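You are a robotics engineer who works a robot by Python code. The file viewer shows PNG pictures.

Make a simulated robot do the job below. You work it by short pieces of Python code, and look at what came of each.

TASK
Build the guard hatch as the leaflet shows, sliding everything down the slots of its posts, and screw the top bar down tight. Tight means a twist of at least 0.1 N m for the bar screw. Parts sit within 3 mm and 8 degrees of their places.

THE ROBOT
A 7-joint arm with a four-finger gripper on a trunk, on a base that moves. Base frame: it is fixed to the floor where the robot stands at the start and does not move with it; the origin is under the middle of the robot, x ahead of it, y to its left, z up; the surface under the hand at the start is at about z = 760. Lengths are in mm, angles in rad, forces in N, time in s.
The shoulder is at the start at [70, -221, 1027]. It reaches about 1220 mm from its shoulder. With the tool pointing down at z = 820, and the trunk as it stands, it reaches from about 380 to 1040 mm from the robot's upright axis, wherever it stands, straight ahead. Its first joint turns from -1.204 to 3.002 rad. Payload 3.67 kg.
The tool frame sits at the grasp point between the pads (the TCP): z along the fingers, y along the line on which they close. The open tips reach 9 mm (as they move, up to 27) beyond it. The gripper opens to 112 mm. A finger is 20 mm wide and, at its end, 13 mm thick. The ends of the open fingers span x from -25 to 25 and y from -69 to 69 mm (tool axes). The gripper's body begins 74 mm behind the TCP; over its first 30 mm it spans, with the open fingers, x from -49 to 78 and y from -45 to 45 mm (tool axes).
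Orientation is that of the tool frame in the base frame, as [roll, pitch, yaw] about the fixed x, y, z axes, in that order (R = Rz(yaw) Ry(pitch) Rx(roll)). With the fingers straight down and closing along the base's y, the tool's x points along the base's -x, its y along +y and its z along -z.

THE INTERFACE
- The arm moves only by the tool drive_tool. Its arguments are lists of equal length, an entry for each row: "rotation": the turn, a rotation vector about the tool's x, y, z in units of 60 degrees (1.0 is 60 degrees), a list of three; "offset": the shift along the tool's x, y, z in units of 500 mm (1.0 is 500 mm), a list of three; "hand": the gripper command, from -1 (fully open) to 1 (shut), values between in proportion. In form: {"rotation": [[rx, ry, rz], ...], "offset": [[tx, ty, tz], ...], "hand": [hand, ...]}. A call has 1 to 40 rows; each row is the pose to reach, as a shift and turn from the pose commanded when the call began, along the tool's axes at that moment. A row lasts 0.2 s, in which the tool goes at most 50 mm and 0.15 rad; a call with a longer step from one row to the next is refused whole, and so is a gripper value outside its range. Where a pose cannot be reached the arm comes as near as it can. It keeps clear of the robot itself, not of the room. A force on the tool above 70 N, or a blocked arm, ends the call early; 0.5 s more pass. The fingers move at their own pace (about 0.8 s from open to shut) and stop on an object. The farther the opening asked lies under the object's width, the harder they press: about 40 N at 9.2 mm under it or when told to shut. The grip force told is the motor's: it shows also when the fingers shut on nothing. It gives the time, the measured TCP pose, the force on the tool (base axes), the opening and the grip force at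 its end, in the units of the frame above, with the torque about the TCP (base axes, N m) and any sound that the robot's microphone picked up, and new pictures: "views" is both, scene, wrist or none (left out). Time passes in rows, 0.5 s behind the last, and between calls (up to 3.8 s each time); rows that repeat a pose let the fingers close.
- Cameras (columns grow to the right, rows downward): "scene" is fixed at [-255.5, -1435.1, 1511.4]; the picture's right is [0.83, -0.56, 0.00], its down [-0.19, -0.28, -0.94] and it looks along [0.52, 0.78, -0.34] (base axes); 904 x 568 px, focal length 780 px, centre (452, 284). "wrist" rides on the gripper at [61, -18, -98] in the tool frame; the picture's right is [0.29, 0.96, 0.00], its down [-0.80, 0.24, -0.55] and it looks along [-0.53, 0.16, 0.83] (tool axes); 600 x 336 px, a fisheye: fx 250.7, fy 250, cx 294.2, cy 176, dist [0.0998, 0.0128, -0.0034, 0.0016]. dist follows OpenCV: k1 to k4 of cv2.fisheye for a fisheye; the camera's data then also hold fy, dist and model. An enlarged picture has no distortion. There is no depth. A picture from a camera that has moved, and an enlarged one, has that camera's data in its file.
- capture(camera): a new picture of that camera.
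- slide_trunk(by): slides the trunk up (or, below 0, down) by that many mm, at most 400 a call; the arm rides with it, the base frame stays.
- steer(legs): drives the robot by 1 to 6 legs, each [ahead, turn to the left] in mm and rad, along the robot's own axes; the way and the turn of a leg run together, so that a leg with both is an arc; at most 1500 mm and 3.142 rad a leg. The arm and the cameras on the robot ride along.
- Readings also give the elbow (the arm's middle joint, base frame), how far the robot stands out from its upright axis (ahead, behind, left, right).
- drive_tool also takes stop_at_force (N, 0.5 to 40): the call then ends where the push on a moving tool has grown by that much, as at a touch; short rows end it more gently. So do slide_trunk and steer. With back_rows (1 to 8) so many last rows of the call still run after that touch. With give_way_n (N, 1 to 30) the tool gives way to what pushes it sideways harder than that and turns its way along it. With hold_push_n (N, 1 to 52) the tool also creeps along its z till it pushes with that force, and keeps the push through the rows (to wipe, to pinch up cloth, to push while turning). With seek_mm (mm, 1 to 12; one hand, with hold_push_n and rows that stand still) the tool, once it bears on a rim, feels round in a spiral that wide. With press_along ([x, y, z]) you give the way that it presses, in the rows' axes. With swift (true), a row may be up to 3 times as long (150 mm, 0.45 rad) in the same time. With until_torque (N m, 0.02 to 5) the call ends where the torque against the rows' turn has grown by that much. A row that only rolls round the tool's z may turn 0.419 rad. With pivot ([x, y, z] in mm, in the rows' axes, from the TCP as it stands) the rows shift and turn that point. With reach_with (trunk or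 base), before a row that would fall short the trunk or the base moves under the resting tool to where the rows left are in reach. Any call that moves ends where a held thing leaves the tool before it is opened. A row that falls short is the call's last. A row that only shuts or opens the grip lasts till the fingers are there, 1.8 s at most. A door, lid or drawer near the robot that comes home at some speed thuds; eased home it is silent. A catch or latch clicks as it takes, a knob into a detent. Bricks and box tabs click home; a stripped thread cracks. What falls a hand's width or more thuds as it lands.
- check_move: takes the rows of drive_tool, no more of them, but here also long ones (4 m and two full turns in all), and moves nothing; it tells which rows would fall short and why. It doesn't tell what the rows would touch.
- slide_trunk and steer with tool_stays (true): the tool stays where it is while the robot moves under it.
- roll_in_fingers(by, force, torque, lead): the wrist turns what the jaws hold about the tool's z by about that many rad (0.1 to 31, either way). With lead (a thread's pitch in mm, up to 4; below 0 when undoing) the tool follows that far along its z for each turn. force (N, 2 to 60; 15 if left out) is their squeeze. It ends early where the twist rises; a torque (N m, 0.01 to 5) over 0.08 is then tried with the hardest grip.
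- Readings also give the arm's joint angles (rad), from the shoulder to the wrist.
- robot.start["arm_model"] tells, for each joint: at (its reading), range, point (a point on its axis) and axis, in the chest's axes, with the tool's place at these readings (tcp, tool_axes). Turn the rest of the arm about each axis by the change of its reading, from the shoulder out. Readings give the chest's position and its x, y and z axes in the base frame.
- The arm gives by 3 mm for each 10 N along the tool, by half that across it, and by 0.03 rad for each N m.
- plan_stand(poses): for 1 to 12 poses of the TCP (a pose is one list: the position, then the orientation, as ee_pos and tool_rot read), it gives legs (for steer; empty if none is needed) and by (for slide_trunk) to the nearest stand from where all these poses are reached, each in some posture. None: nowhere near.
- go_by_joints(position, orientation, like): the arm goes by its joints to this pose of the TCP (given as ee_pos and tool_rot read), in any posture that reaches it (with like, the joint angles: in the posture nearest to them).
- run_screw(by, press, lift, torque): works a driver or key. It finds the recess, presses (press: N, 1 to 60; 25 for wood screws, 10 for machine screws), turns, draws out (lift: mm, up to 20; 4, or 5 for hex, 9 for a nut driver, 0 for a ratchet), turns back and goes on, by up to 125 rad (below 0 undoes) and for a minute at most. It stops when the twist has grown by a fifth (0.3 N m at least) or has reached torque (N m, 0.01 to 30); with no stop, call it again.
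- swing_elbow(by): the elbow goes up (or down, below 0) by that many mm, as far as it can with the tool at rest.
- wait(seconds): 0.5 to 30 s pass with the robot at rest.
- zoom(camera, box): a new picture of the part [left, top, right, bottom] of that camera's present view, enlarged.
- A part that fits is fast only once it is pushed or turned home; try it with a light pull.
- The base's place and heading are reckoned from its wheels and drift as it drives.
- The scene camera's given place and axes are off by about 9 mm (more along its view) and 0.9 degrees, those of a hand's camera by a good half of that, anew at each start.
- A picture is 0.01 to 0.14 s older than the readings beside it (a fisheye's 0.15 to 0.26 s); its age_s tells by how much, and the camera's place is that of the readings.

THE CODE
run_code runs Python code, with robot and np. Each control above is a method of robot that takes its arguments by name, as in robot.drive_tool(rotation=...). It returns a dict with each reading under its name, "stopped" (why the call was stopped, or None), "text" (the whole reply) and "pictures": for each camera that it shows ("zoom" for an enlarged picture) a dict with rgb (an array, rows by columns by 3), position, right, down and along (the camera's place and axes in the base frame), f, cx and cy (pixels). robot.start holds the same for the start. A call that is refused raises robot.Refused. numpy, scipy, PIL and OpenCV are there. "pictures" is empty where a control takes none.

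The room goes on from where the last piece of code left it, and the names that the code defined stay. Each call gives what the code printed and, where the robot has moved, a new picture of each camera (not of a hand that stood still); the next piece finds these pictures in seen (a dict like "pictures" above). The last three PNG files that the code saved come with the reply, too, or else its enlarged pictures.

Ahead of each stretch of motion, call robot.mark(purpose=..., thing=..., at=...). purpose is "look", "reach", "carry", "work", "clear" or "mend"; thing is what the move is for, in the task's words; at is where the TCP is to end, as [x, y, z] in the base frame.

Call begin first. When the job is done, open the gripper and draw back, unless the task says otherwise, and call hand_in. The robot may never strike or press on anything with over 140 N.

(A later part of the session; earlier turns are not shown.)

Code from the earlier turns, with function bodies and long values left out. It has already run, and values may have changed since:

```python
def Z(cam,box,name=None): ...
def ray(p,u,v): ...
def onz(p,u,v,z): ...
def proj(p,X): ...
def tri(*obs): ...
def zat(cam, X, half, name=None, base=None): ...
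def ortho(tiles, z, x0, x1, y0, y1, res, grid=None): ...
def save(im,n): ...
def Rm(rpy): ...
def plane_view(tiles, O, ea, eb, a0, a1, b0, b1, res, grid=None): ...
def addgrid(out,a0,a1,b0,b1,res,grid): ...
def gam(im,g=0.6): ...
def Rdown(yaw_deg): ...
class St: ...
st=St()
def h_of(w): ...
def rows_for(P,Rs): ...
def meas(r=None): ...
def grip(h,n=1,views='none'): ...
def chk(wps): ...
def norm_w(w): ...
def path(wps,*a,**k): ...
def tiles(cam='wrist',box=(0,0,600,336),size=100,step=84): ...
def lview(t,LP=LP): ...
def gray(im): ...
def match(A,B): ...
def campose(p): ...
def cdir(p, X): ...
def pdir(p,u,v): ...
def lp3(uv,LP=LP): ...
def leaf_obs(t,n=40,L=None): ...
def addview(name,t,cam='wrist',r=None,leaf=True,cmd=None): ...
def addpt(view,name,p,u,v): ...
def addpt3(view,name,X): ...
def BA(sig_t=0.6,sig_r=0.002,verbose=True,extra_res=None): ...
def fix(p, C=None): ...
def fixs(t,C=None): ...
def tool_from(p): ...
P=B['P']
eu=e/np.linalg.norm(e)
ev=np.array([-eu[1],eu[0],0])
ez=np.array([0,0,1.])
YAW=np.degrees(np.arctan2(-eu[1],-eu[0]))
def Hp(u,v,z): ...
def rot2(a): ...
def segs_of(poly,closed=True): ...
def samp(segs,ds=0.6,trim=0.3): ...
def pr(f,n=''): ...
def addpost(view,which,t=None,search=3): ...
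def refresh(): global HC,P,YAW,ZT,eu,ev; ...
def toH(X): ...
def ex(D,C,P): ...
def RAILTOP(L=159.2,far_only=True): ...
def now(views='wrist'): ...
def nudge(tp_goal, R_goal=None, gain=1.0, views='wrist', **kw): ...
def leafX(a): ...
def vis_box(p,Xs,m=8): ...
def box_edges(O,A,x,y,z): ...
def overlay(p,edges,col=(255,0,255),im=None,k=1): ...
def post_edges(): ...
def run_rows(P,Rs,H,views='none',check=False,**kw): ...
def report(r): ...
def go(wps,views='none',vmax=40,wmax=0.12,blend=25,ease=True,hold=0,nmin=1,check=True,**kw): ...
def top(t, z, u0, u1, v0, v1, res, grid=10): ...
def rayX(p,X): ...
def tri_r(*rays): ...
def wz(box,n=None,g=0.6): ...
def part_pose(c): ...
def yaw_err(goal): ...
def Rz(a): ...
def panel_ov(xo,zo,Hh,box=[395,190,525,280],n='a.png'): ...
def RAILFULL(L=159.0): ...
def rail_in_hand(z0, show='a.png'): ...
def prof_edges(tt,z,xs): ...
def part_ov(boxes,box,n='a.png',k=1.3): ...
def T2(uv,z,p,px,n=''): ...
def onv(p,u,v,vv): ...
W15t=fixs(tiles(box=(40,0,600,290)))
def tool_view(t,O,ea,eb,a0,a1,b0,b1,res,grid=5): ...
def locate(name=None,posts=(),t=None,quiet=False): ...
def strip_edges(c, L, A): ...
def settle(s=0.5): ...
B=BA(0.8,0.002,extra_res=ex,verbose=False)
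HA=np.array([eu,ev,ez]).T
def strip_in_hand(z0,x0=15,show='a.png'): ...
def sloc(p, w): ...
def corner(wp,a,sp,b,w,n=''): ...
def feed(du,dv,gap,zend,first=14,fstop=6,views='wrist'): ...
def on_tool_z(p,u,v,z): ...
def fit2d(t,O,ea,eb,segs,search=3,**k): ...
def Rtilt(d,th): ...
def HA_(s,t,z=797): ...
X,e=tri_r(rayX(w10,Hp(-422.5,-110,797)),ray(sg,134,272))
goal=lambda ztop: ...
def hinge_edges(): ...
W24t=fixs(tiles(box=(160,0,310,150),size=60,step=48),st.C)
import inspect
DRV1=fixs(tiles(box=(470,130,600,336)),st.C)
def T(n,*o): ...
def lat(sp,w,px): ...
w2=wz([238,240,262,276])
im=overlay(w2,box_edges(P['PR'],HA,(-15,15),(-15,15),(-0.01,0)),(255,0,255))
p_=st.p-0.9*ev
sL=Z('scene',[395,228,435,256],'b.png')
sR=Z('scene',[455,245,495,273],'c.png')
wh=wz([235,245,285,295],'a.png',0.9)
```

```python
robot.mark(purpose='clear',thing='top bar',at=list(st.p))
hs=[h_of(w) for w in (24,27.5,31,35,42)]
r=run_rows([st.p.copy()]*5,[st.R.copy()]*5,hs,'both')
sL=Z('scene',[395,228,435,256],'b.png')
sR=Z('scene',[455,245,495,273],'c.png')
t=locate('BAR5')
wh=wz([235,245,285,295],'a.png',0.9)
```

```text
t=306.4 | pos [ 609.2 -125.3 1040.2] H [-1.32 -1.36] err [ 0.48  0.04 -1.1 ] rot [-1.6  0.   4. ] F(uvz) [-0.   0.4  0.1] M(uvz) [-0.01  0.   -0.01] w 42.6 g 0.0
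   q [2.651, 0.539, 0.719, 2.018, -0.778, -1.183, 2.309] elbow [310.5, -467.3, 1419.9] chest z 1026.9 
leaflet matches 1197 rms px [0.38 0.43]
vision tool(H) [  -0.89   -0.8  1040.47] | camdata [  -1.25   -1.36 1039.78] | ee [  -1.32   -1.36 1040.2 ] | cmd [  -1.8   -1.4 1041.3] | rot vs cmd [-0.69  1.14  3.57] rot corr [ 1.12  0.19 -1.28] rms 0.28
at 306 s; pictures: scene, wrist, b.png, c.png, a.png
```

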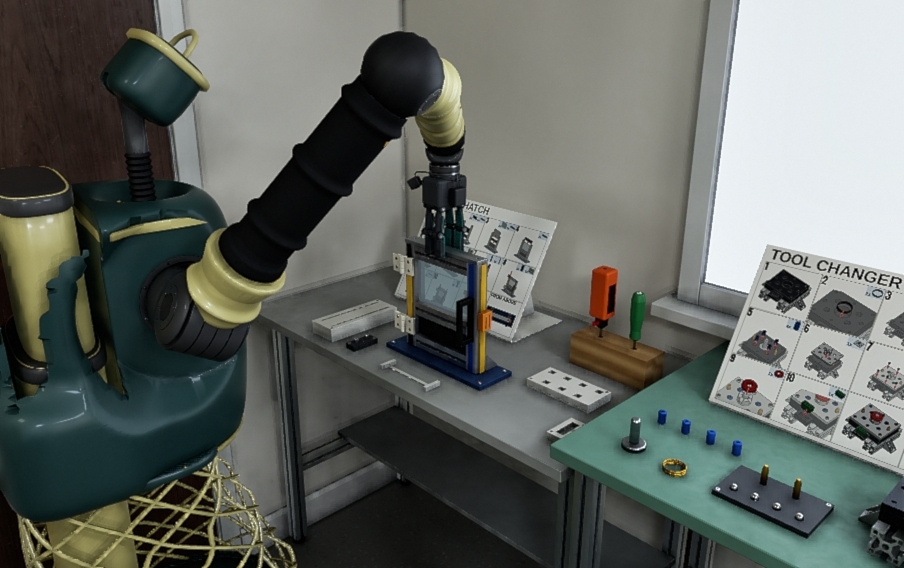

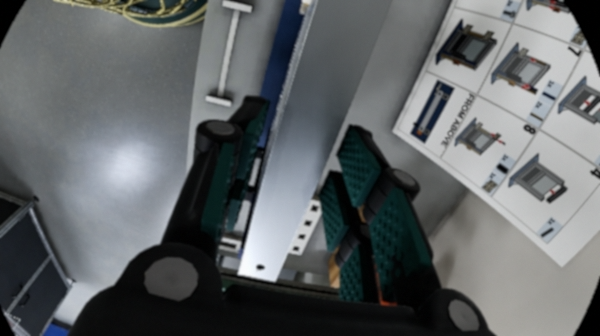

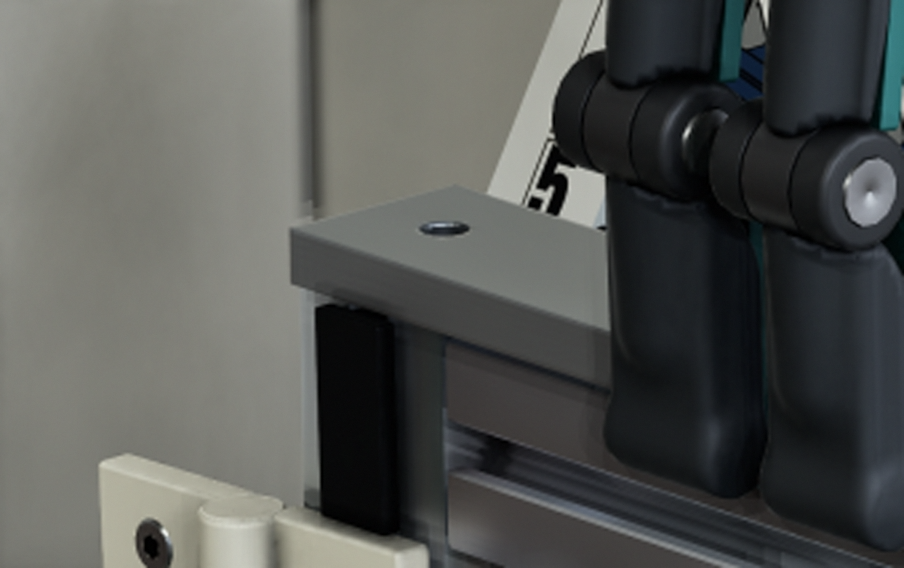

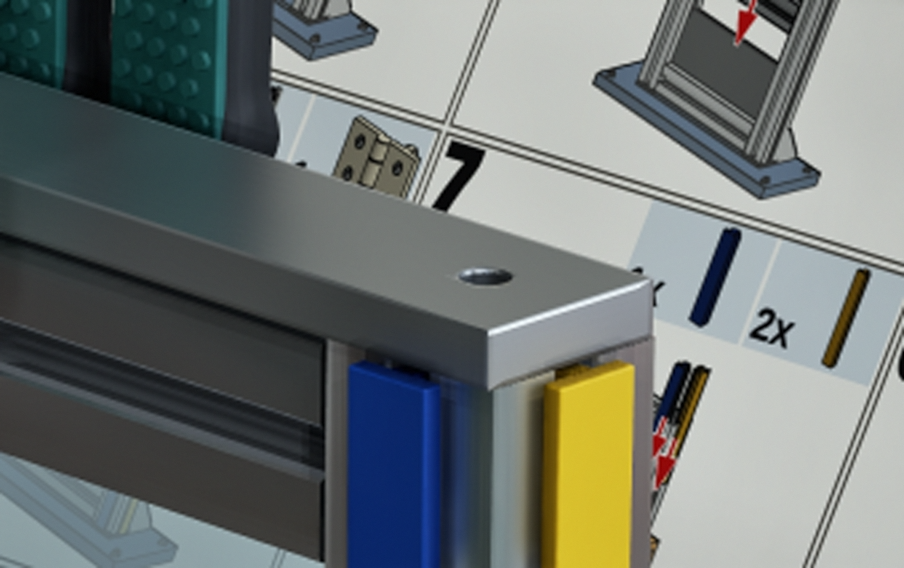

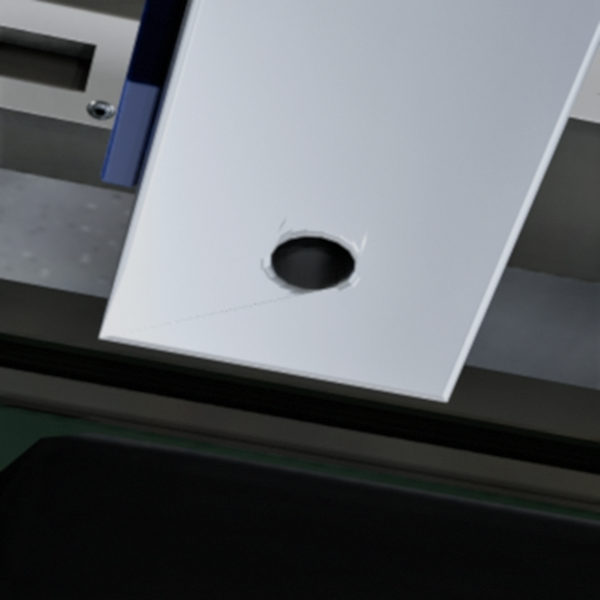

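```python
def on_top(sp,w,px,z):
    s=sloc(sp,w);X=onz(s,*px,z);print(w,'hole on plane z=ZT+%.1f:'%(z-ZT),toH(X)-toH(P[w]))
lat(sL,'PL',(444,228.5));lat(sR,'PR',(485.5,276.5))
on_top(sL,'PL',(444,228.5),ZT+8);on_top(sR,'PR',(485.5,276.5),ZT+8)
print('blue cap corner now',toH(onz(wh,101,181,ZT-1.3)),toH(onz(wh,136,186,ZT-1.3)))
for n,px in (('bar front top corner',(99,338)),('bar front edge',(193,10)),('bar back corner',(449,402)),('hole',(314,262))):
    print(n,toH(onz(wh,*px,ZT+8)))
w3=wz([280,0,340,60],'a.png',0.7)
s1=Z('scene',[403,235,423,248],'b.png');s2=Z('scene',[469,255,489,268],'c.png')
```

```text
PL lateral -0.65 along(u,v) [0.66 0.75 0.  ] height 7.89
PR lateral -0.52 along(u,v) [0.72 0.69 0.  ] height 7.79
PL hole on plane z=ZT+8.0: [-0.16 -0.73  7.97]
PR hole on plane z=ZT+8.0: [ 0.07 -0.82  8.03]
blue cap corner now [ 101.66  -18.69 1013.57] [ 101.43  -15.73 1013.57]
bar front top corner [ 109.33  -15.69 1022.87]
bar front edge [  68.14  -15.47 1022.87]
bar back corner [ 109.32   14.4  1022.87]
hole [  94.25   -0.66 1022.87]
at 306 s; pictures: a.png, b.png, c.png
```

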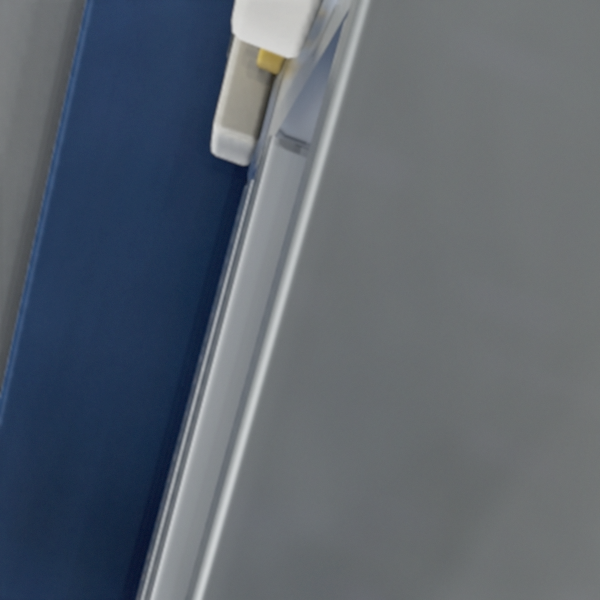

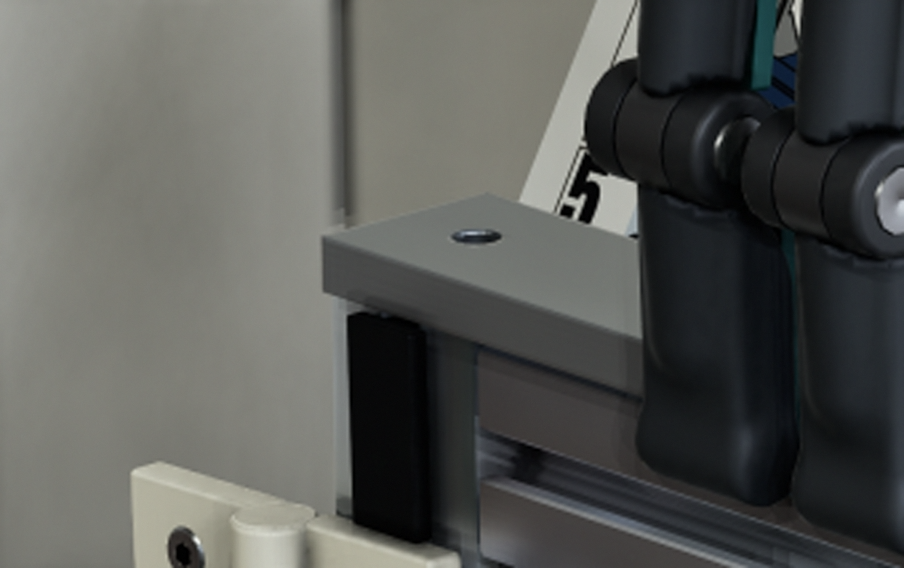

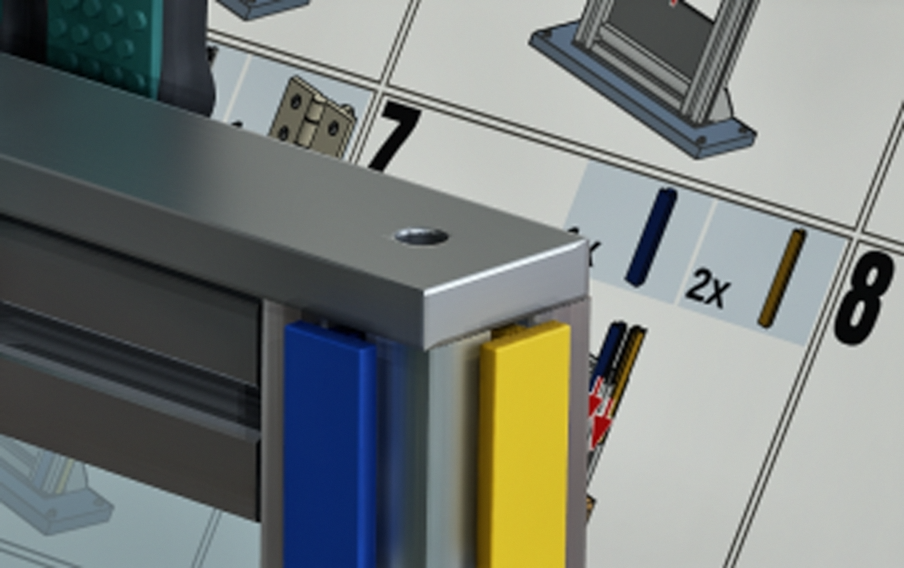

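```python
sd=Z('scene',[560,255,680,395],'a.png')
sd2=Z('scene',[580,295,630,345],'b.png')
ss=Z('scene',[338,325,388,357],'c.png')
print(len(W15t),len(W24t),len(DRV1),toH(W15t[0]['position']),toH(W24t[0]['position']),toH(DRV1[0]['position']))
```

```text
28 9 6 [ 253.66   82.96 1001.18] [-234.88  -38.62  930.71] [234.    37.54 926.58]
at 306 s; pictures: a.png, b.png, c.png
```

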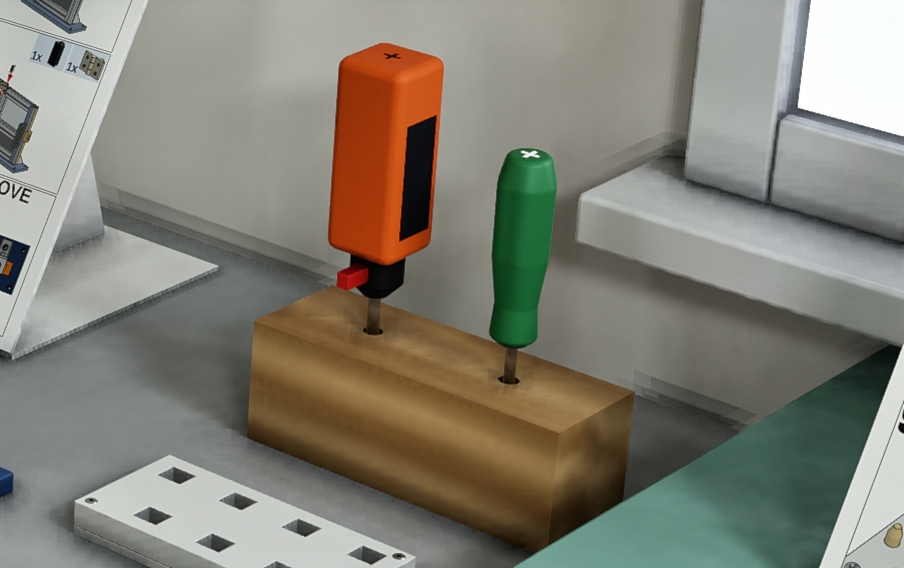

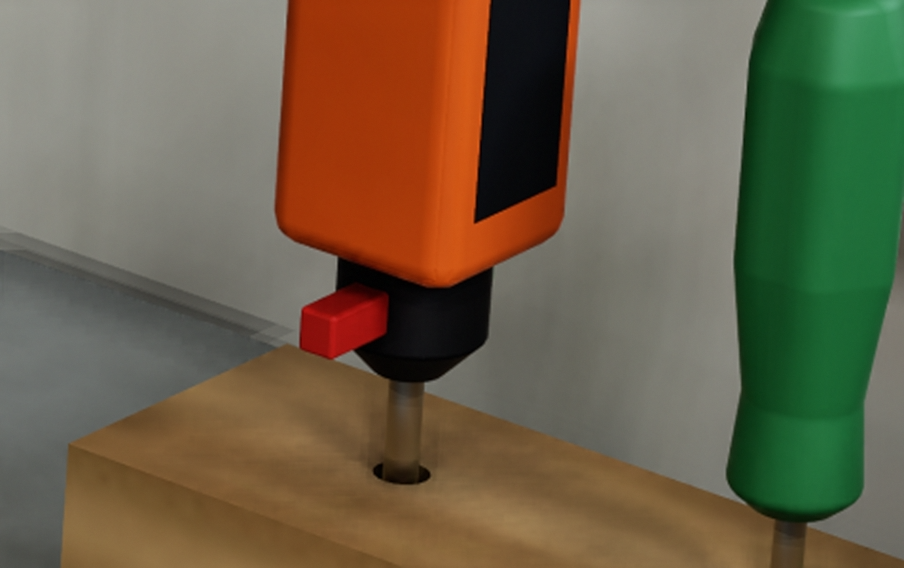

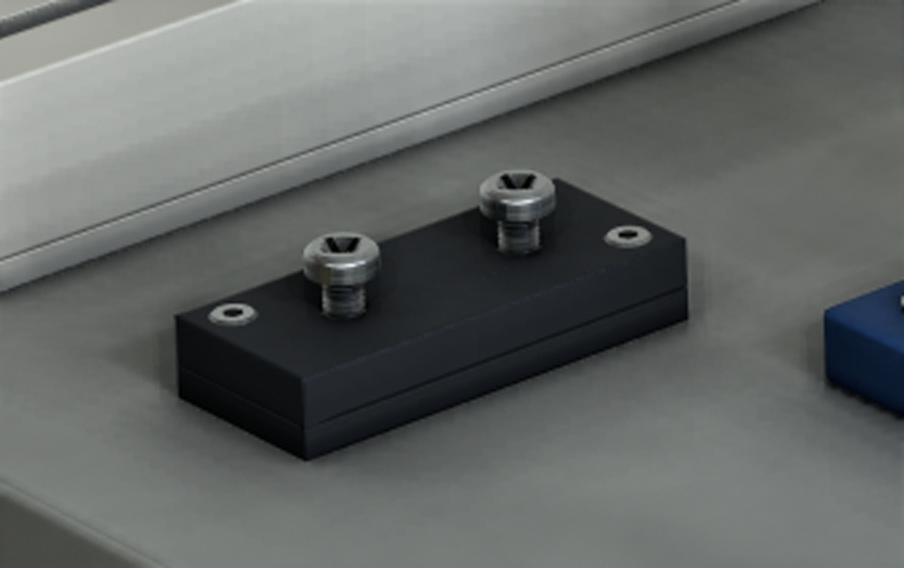

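```python
O=Hp(218,250,880)
im=plane_view(W15t,Hp(0,235,0),eu,-ez,150,350,-990,-790,0.25,0) if False else None
def best(tl,X):
    out=[]
    for i,p in enumerate(tl):
        o,Rc=campose(p)
        if (np.array(X)-o)@Rc[:,2]<=0: continue
        uv=proj(p,[X])[0];h,w=p['rgb'].shape[:2]
        if 0<=uv[0]<w and 0<=uv[1]<h: out.append((min(uv[0],w-uv[0],uv[1],h-uv[1]),i,uv))
    return sorted(out,key=lambda x:-x[0])
print(best(W15t,Hp(218,250,850)),best(W15t,Hp(218,250,960)),best(DRV1,Hp(218,250,850)),best(W15t,Hp(308,250,850)))
W15f=[p if 'fixed' in p else p for p in W15t]
save(gam(plane_view(W15t,Hp(0,235,0),eu,-ez,160,360,-1000,-790,0.25,20),0.7),'a.png')
save(gam(plane_view(DRV1,Hp(0,235,0),eu,-ez,160,360,-1000,-790,0.25,20),0.7),'b.png')
print(W15t[0].keys())
```

```text
[(np.float64(161.70288533133714), 20, array([331.62, 438.3 ])), (np.float64(148.54190022350815), 25, array([184.79, 148.54])), (np.float64(78.71275594655316), 21, array([425.37,  78.71])), (np.float64(50.86213423293134), 24, array([306.74, 549.14]))] [] [] [(np.float64(61.42971955352061), 18, array([538.57,  89.01])), (np.float64(53.19438449837628), 17, array([538.57, 546.81])), (np.float64(52.41374937356602), 21, array([ 52.41, 499.9 ])), (np.float64(52.41374937356602), 22, array([ 52.41, 124.6 ]))]
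dict_keys(['position', 'right', 'down', 'along', 'f', 'cx', 'cy', 'age_s', 'rgb'])
at 306 s; pictures: a.png, b.png
```

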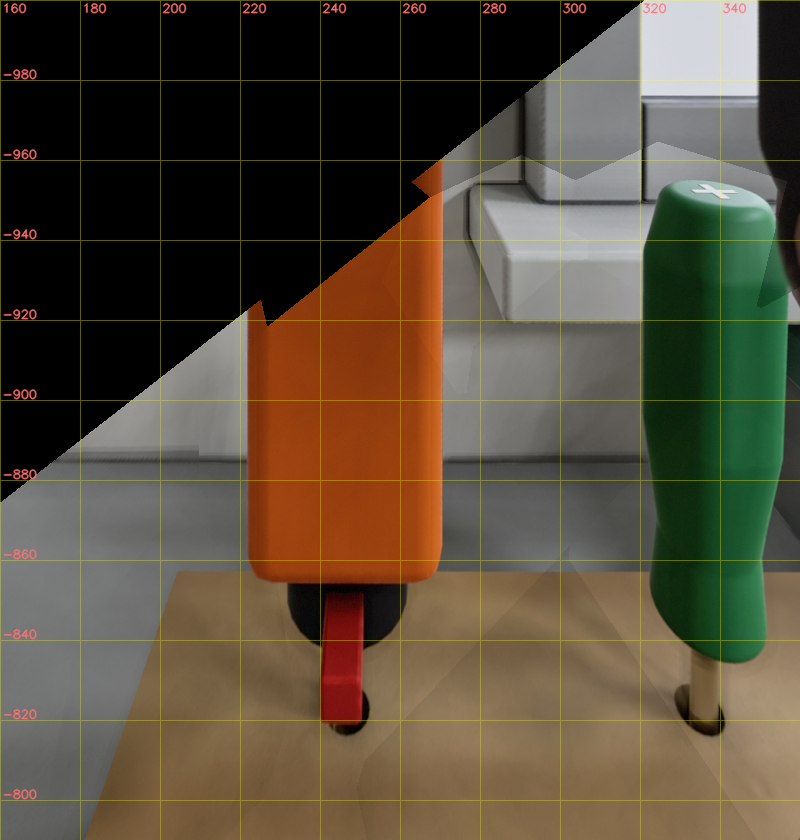

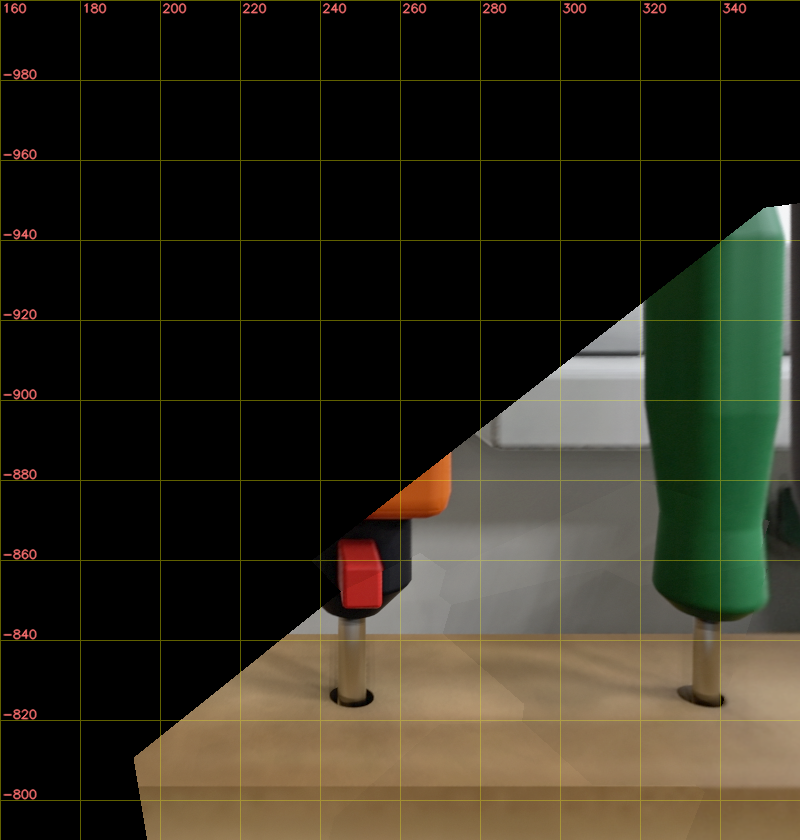

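```python
sdf=fix(sd,B['C']['S']);sd2f=fix(sd2,B['C']['S']);ssf=fix(ss,B['C']['S'])
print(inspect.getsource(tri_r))
X,e=tri_r([rayX(W15t[0],Hp(246.9,235,822.2)),rayX(DRV1[0],Hp(247.8,235,825.8)),ray(sd2f,402,474)]) if 'rs' in str(inspect.signature(tri_r)) or True else None
print('hole',toH(X),e);DH=X
# heights on the axis
def on_axis(p,px,X):
    o,d=ray(p,*px);s=((X-o)[:2]@d[:2])/(d[:2]@d[:2]);return toH(o+s*d)
for n,p_,px in (('top',sdf,(392,56)),('nose end',sd2f,(406,378)),('green hole',sdf,(509,380))):
    print(n,on_axis(p_,px,DH))
save(gam(top(W24t,778,-250,-170,-125,-35,0.12,5),0.7),'a.png')
```

```text
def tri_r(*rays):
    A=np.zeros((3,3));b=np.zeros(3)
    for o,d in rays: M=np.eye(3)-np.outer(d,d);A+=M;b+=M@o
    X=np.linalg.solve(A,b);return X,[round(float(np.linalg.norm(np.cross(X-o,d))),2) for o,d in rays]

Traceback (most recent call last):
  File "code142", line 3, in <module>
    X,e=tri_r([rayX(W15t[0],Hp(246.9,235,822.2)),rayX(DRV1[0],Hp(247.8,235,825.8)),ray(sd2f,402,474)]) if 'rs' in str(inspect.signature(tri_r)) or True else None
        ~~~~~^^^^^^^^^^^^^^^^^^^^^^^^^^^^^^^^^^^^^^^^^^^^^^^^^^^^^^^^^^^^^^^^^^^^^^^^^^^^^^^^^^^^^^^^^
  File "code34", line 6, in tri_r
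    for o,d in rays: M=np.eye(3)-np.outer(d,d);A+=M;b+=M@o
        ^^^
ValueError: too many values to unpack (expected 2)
at 306 s; pictures: none, as the robot has not moved
```

```python
X,e=tri_r(rayX(W15t[0],Hp(246.9,235,822.2)),rayX(DRV1[0],Hp(247.8,235,825.8)),ray(sd2f,402,474))
print('hole',toH(X),e);DH=X
def on_axis(p,px,X):
    o,d=ray(p,*px);s=((X-o)[:2]@d[:2])/(d[:2]@d[:2]);return toH(o+s*d)
for n,p_,px in (('top',sdf,(392,56)),('nose end',sd2f,(406,378)),('body bottom',sd2f,(418,235))):
    print(n,on_axis(p_,px,DH))
save(gam(top(W24t,778,-250,-170,-125,-35,0.12,5),0.7),'a.png')
```

```text
hole [247.36 230.51 827.71] [0.29, 0.37, 0.26]
top [246.43 229.88 983.51]
nose end [246.91 230.21 847.37]
body bottom [247.08 230.32 876.86]
at 306 s; pictures: a.png
```

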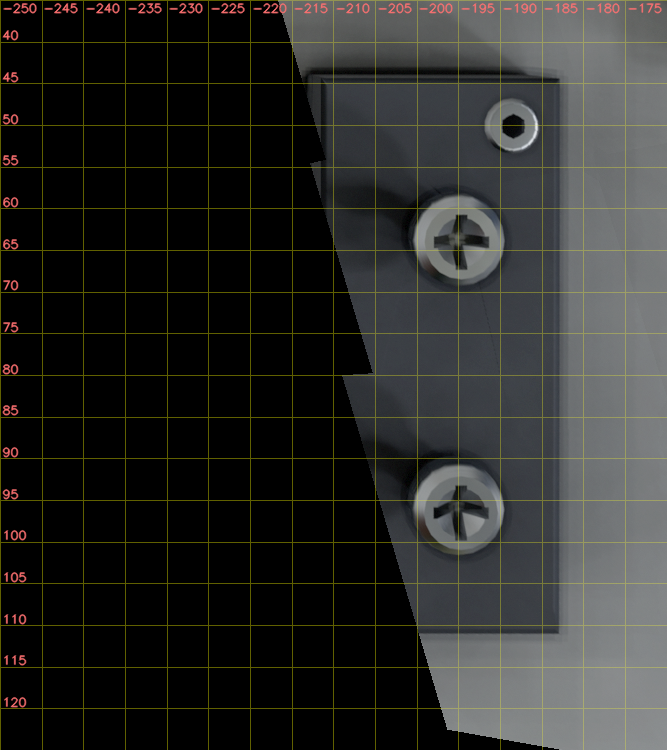

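```python
S1,e1=tri_r(rayX(W24t[0],Hp(-194.8,-63.8,778)),ray(ssf,517,180));S2,e2=tri_r(rayX(W24t[0],Hp(-194.8,-96.3,778)),ray(ssf,342,243))
print(toH(S1),e1,toH(S2),e2)
print('holder top at screw',on_axis(ssf,(519,248),S1),on_axis(ssf,(344,311),S2))
print('head underside',on_axis(ssf,(518,210),S1))
print('table',on_axis(ssf,(306,461),Hp(-184,-112,760)),'holder top',on_axis(ssf,(303,379),Hp(-184,-112,760)))
R0=Rdown(YAW)
chk([(st.p+30*ez,R0),(Hp(247,230,1060),R0),(Hp(247,230,950),R0),(Hp(247,230,1060),R0),(Hp(50,100,1230),R0),(Hp(-195,-64,1200),R0),(Hp(-195,-64,940),R0),(Hp(-195,-96,940),R0),(Hp(-195,-64,1230),R0),(Hp(-95,0,1230),R0),(Hp(95,0,1230),R0),(Hp(95,0,1180),R0)])
print(robot.start['arm_model'])
```

```text
[-195.55  -63.4   780.71] [0.06, 0.06] [-195.54  -95.32  780.71] [0.06, 0.06]
holder top at screw [-195.64  -63.52  769.89] [-195.66  -95.47  770.  ]
head underside [-195.6   -63.47  775.94]
table [-184.   -112.    755.63] holder top [-183.95 -111.93  768.51]
every row is in reach
{'at': [2.96008, 0.23614, 0.40492, 1.78495, -0.29845, -1.29032, 0.45693], 'range': [[-1.15192, 2.96706], [-0.40143, 2.56563], [-2.56563, 2.56563], [0.03491, 2.51327], [-2.86234, 2.86234], [-2.00713, 2.00713], [-3.00197, 3.00197]], 'point': [[69.9, -135.9, 0.1], [69.9, -221.2, 0.2], [97.2, -257.6, 149.4], [194.8, -328.7, 494.7], [340.6, -268.9, 485.8], [622.1, -130.6, 395.4], [622.1, -130.6, 340.4]], 'axis': [[0.0, -1.0, 0.0003], [0.9836, -0.0001, -0.1805], [0.1755, -0.2336, 0.9564], [-0.3487, 0.8937, 0.2823], [0.8624, 0.4239, -0.2768], [0.4412, -0.8974, 0.0003], [0.0001, -0.0003, -1.0]], 'slides': [False, False, False, False, False, False, False], 'tcp': [622.1, -130.6, 173.9], 'tool_axes': [[-1.0, -0.0001, -0.0001], [-0.0001, 1.0, -0.0003], [0.0001, -0.0003, -1.0]]}
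at 306 s; pictures: scene, wrist
```

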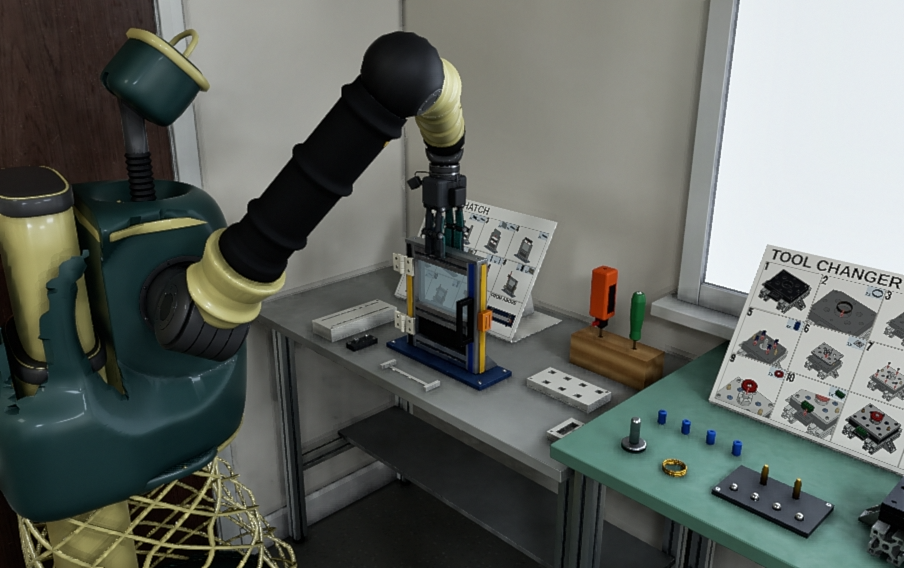

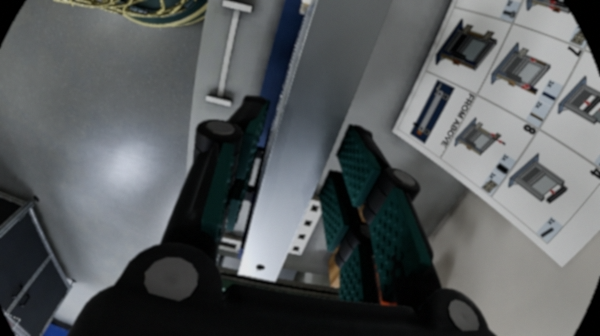

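```python
pk=Hp(246.3,230.0,1026)
h64=h_of(64)
robot.mark(purpose='reach',thing='electric screwdriver',at=list(Hp(246.3,230,968)))
r=go([(st.p+34*ez,st.R,st.hand),(Hp(120,110,1085),R0,h64),(Hp(246.3,230,1060),R0,h64),(pk,R0,h64)],vmax=40,blend=18,hold=2,views='both')
t=locate('DR1')
td=fixs(tiles(box=(230,60,400,230)),st.C)
save(top(td,983.5,206,286,190,270,0.12,5),'a.png')
sd=Z('scene',[560,225,680,365],'b.png')
```

```text
t=309.3 | pos [ 879.1 -329.4 1024.6] H [246.78 228.74] err [ 0.48 -1.26 -1.4 ] rot [-1.6  2.  -0.3] F(uvz) [ 0.3 -0.2 -0.6] M(uvz) [ 0.02 -0.01  0.  ] w 64.0 g 0.1
   q [2.311, 0.553, 0.663, 1.283, -0.841, -1.381, 1.765] elbow [424.8, -479.0, 1312.6] chest z 1026.6 
vision tool(H) [ 248.37  228.41 1024.04] | camdata [ 248.37  228.41 1024.04] | ee [ 246.78  228.74 1024.6 ] | cmd [ 246.3  230.  1026. ] | rot vs cmd [ 0.81  2.47 -1.26] rot corr [0. 0. 0.] rms 0.00
at 309 s; pictures: scene, wrist, a.png, b.png
```

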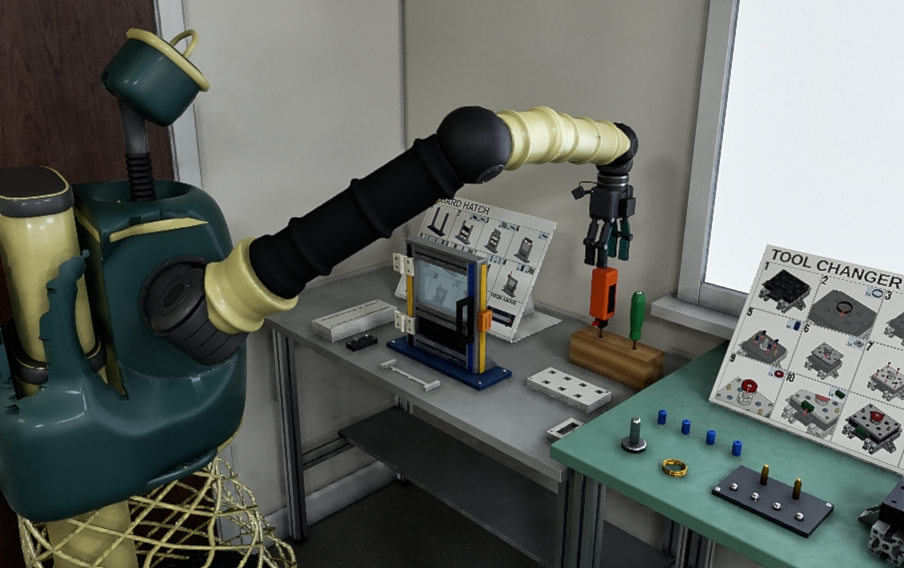

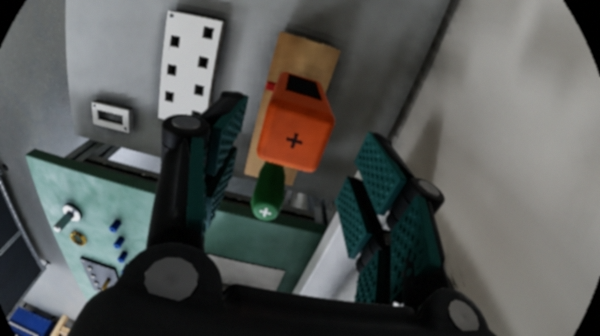

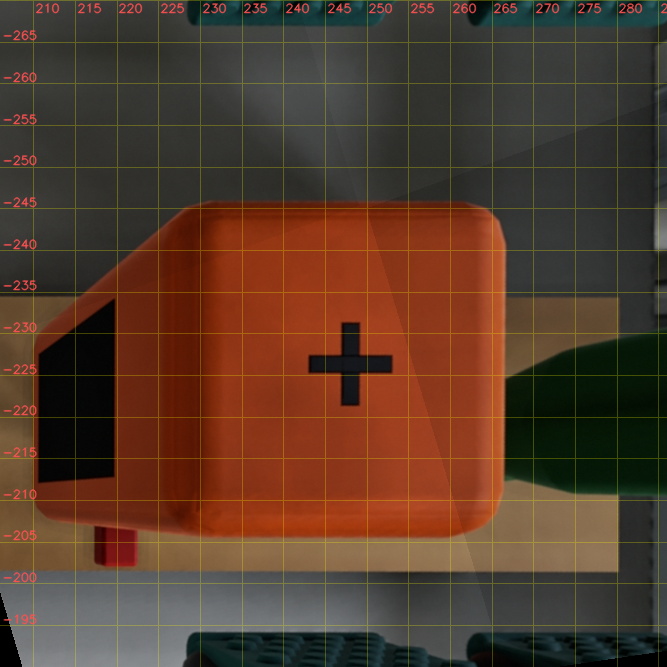

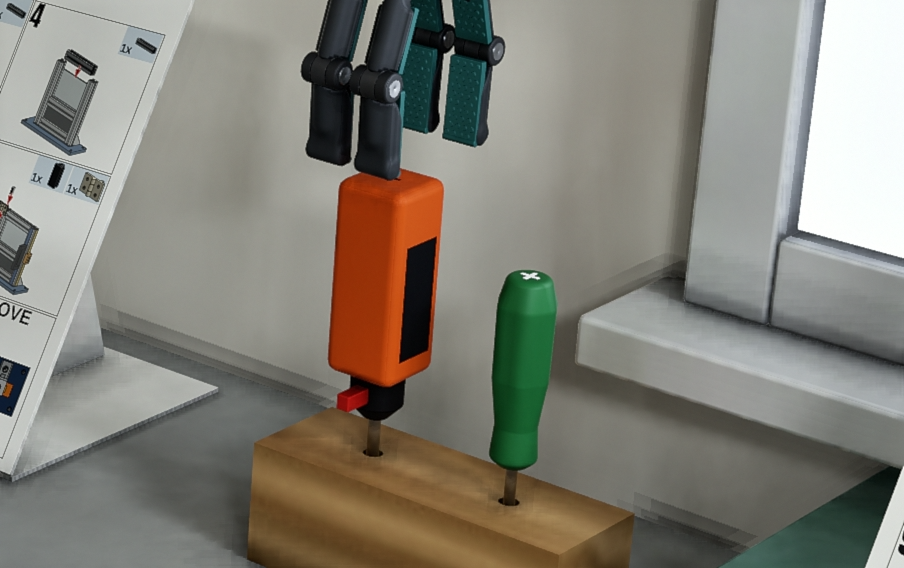

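```python
pg=Hp(245.9,231.0,966)
robot.mark(purpose='reach',thing='electric screwdriver',at=list(pg))
r=go([(pg,R0,h_of(57))],vmax=18,hold=1)
r=grip(1,1,views='both')
t=locate('DR2')
DRV_pose=(st.p.copy(),st.R.copy(),meas()[0].copy(),st.tp.copy())
sd=Z('scene',[560,225,680,365],'b.png')
p=wz([200,30,420,260],'a.png')
```

```text
t=311.0 | pos [ 882.1 -327.2  966.3] H [245.14 232.08] err [-0.76  1.08  0.3 ] rot [-0.6  3.  -0.3] F(uvz) [-0.5  0.9 -0.5] M(uvz) [-0.03  0.01  0.02] w 57.3 g 0.1
   q [2.26, 0.562, 0.649, 1.323, -0.866, -1.302, 1.784] elbow [436.5, -481.5, 1294.0] chest z 1026.5 
t=312.4 | pos [ 881.1 -327.9  967.4] H [245.66 230.98] err [-0.24 -0.02  1.4 ] rot [ 1.6  5.  -0.3] F(uvz) [-0.3 -0.3  1. ] M(uvz) [0.   0.07 0.01] w 42.0 g 40.2
   q [2.262, 0.56, 0.648, 1.323, -0.864, -1.302, 1.782] elbow [436.5, -481.5, 1294.0] chest z 1026.5 
vision tool(H) [247.35 232.59 966.94] | camdata [247.35 232.59 966.94] | ee [245.66 230.98 967.4 ] | cmd [245.9 231.  966. ] | rot vs cmd [-1.24  3.5  -2.08] rot corr [0. 0. 0.] rms 0.00
at 312 s; pictures: scene, wrist, b.png, a.png
```

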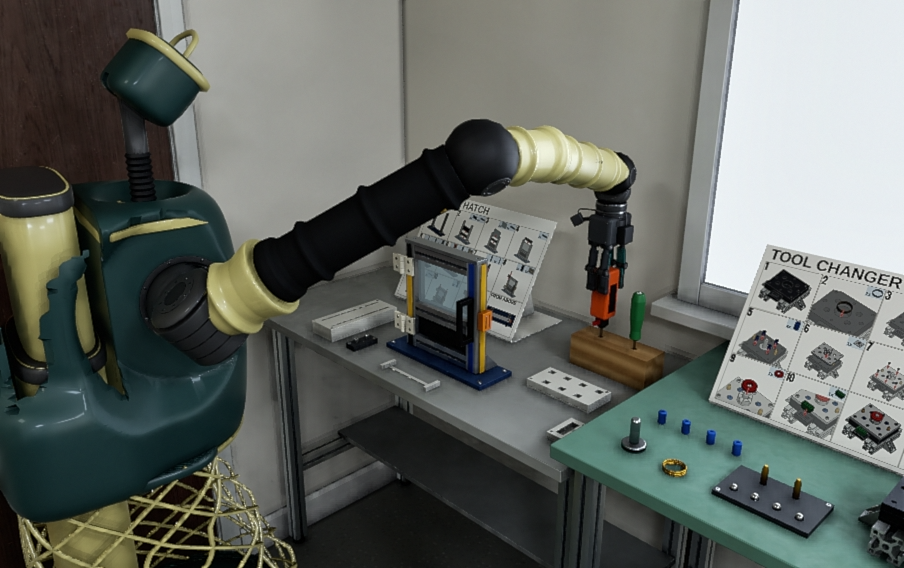

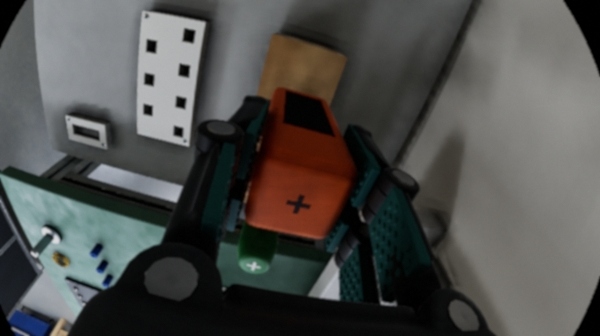

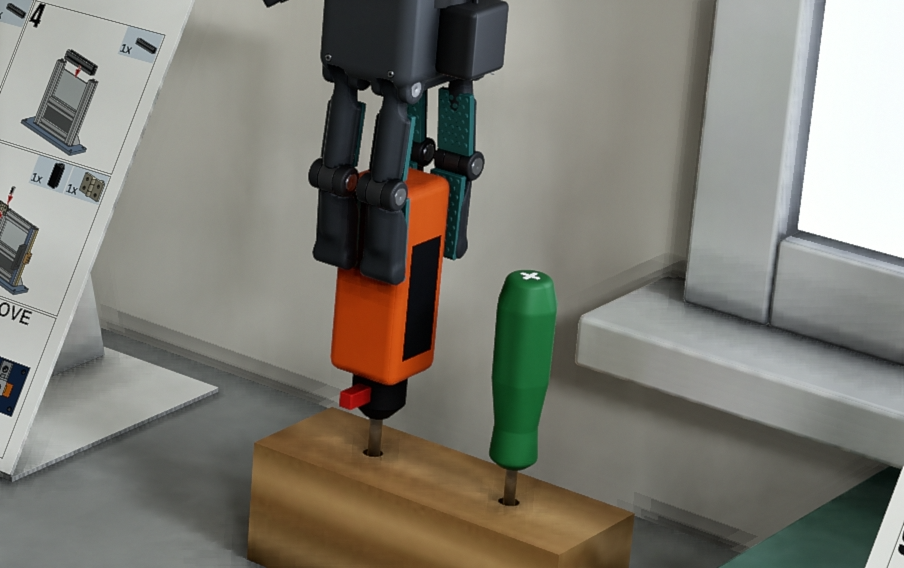

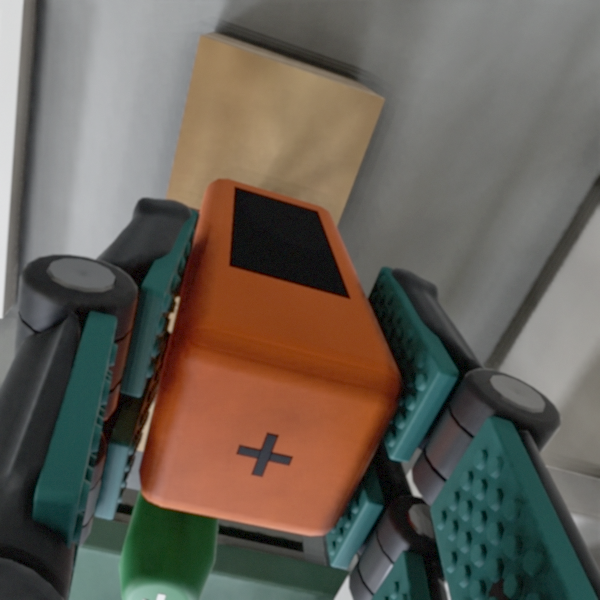

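```python
robot.mark(purpose='carry',thing='electric screwdriver',at=list(Hp(-195.5,-63.4,990)))
r=go([st.p+92*ez],vmax=25,hold=2,views='both')
t=locate('DR3')
sd=Z('scene',[575,280,635,345],'b.png')
p=wz([280,55,330,105],'a.png')
```

```text
t=314.1 | pos [ 880.4 -327.9 1057.9] H [245.53 230.29] err [-0.37 -0.71 -0.1 ] rot [ 1.6  1.  -0.3] F(uvz) [-0.1 -0.2 -3.1] M(uvz) [-0.01  0.01 -0.01] w 42.0 g 39.8
   q [2.332, 0.534, 0.665, 1.244, -0.819, -1.426, 1.747] elbow [420.4, -468.1, 1323.2] chest z 1026.8 
vision tool(H) [ 246.94  232.06 1057.78] | camdata [ 246.94  232.06 1057.78] | ee [ 245.53  230.29 1057.9 ] | cmd [ 245.9  231.  1058. ] | rot vs cmd [-2.18  0.9   0.56] rot corr [0. 0. 0.] rms 0.00
at 314 s; pictures: scene, wrist, b.png, a.png
```

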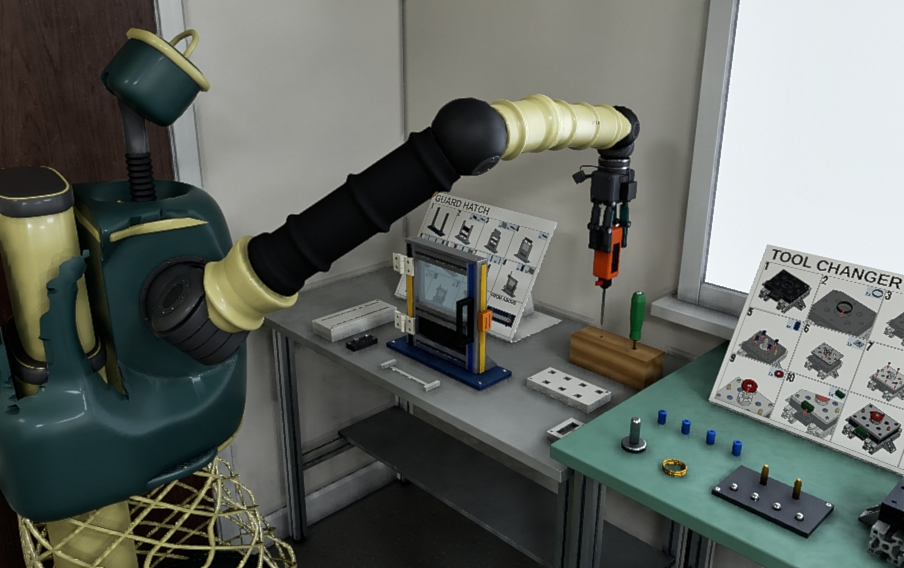

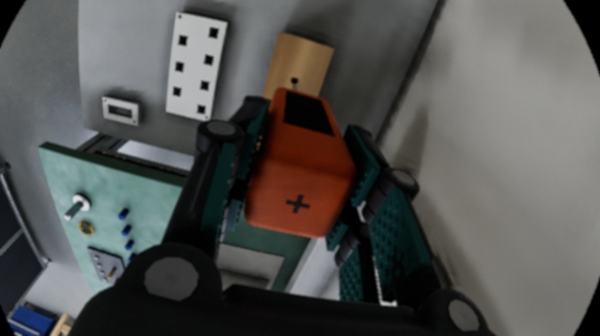

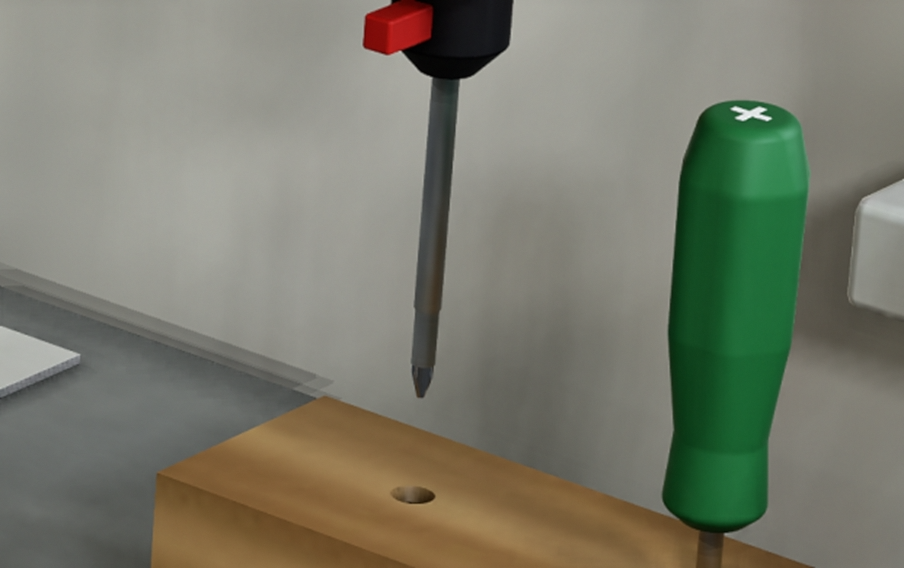

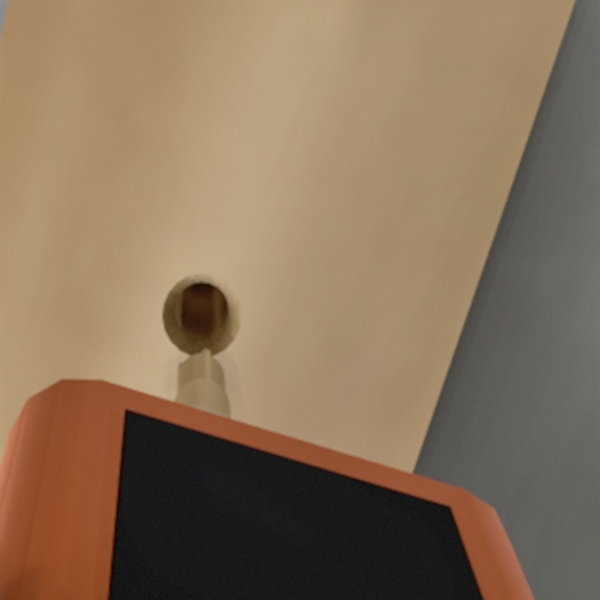

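```python
sdf=fix(sd,B['C']['S'])
Xt,e=tri((p,205,350),(sdf,421,397));Xh,e2=tri((p,202,314),(sdf,412,495))
print('tip',toH(Xt),e,'hole',toH(Xh),e2,'DH',toH(DH))
TIP=st.tR.T@(Xt-st.tp);print('tip in tool',TIP,'tip rel hole',toH(Xt)-toH(Xh))
DRV_up=(st.p.copy(),st.R.copy(),meas()[0].copy(),toH(Xt)-toH(Xh))
p_tip=p
td=fixs(tiles(box=(240,80,360,240),size=80,step=60),st.C)
save(gam(plane_view(td,st.tp+st.tR[:,2]*(-17),st.tR[:,0],st.tR[:,1],-25,50,-25,25,0.1,5),0.8),'a.png')
```

```text
tip [247.53 229.75 854.36] [0.35, 0.35] hole [248.07 229.14 828.31] [0.13, 0.13] DH [247.36 230.51 827.71]
tip in tool [ -0.78  -1.86 203.42] tip rel hole [-0.54  0.61 26.05]
at 314 s; pictures: a.png
```

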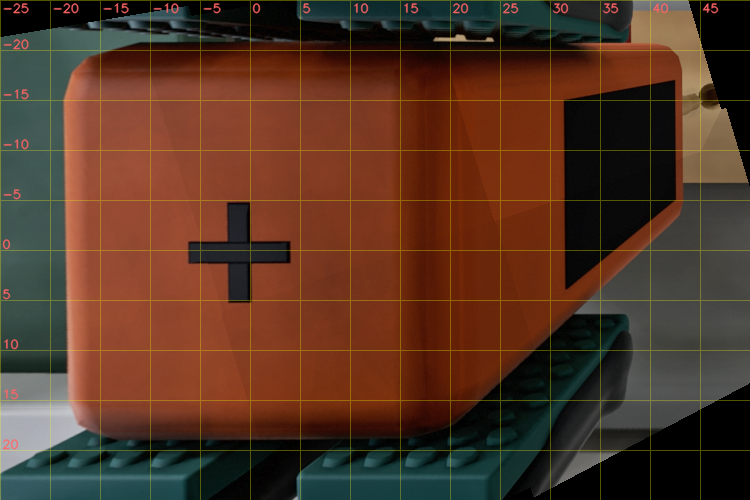

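```python
ph=Hp(-197.2,-62.1,992)
robot.mark(purpose='reach',thing='first bar screw',at=list(ph))
r=go([Hp(120,105,1068),Hp(-200,90,1065),Hp(-197.2,-62.1,1035),ph],vmax=40,blend=32,hold=2,views='both')
t=locate('SC1')
ss=Z('scene',[343,322,383,350],'b.png')
p=wz([280,55,330,105],'a.png')
```

```text
t=318.8 | pos [515.   58.2 993.7] H [-198.45  -62.07] err [-1.25  0.03  1.7 ] rot [ 1.6  1.  -0.3] F(uvz) [ 0.   0.3 -3.6] M(uvz) [ 0.02 -0.    0.01] w 42.0 g 39.8
   q [2.63, 0.236, 0.885, 2.112, -0.665, -0.965, 2.59] elbow [342.8, -314.8, 1464.6] chest z 1027.2 
leaflet matches 1130 rms px [0.35 0.38]
vision tool(H) [-198.88  -62.58  992.48] | camdata [-198.14  -62.64  991.74] | ee [-198.45  -62.07  993.7 ] | cmd [-197.2  -62.1  992. ] | rot vs cmd [ 0.96  2.6  -1.34] rot corr [1.32 0.46 0.73] rms 0.26
at 319 s; pictures: scene, wrist, b.png, a.png
```

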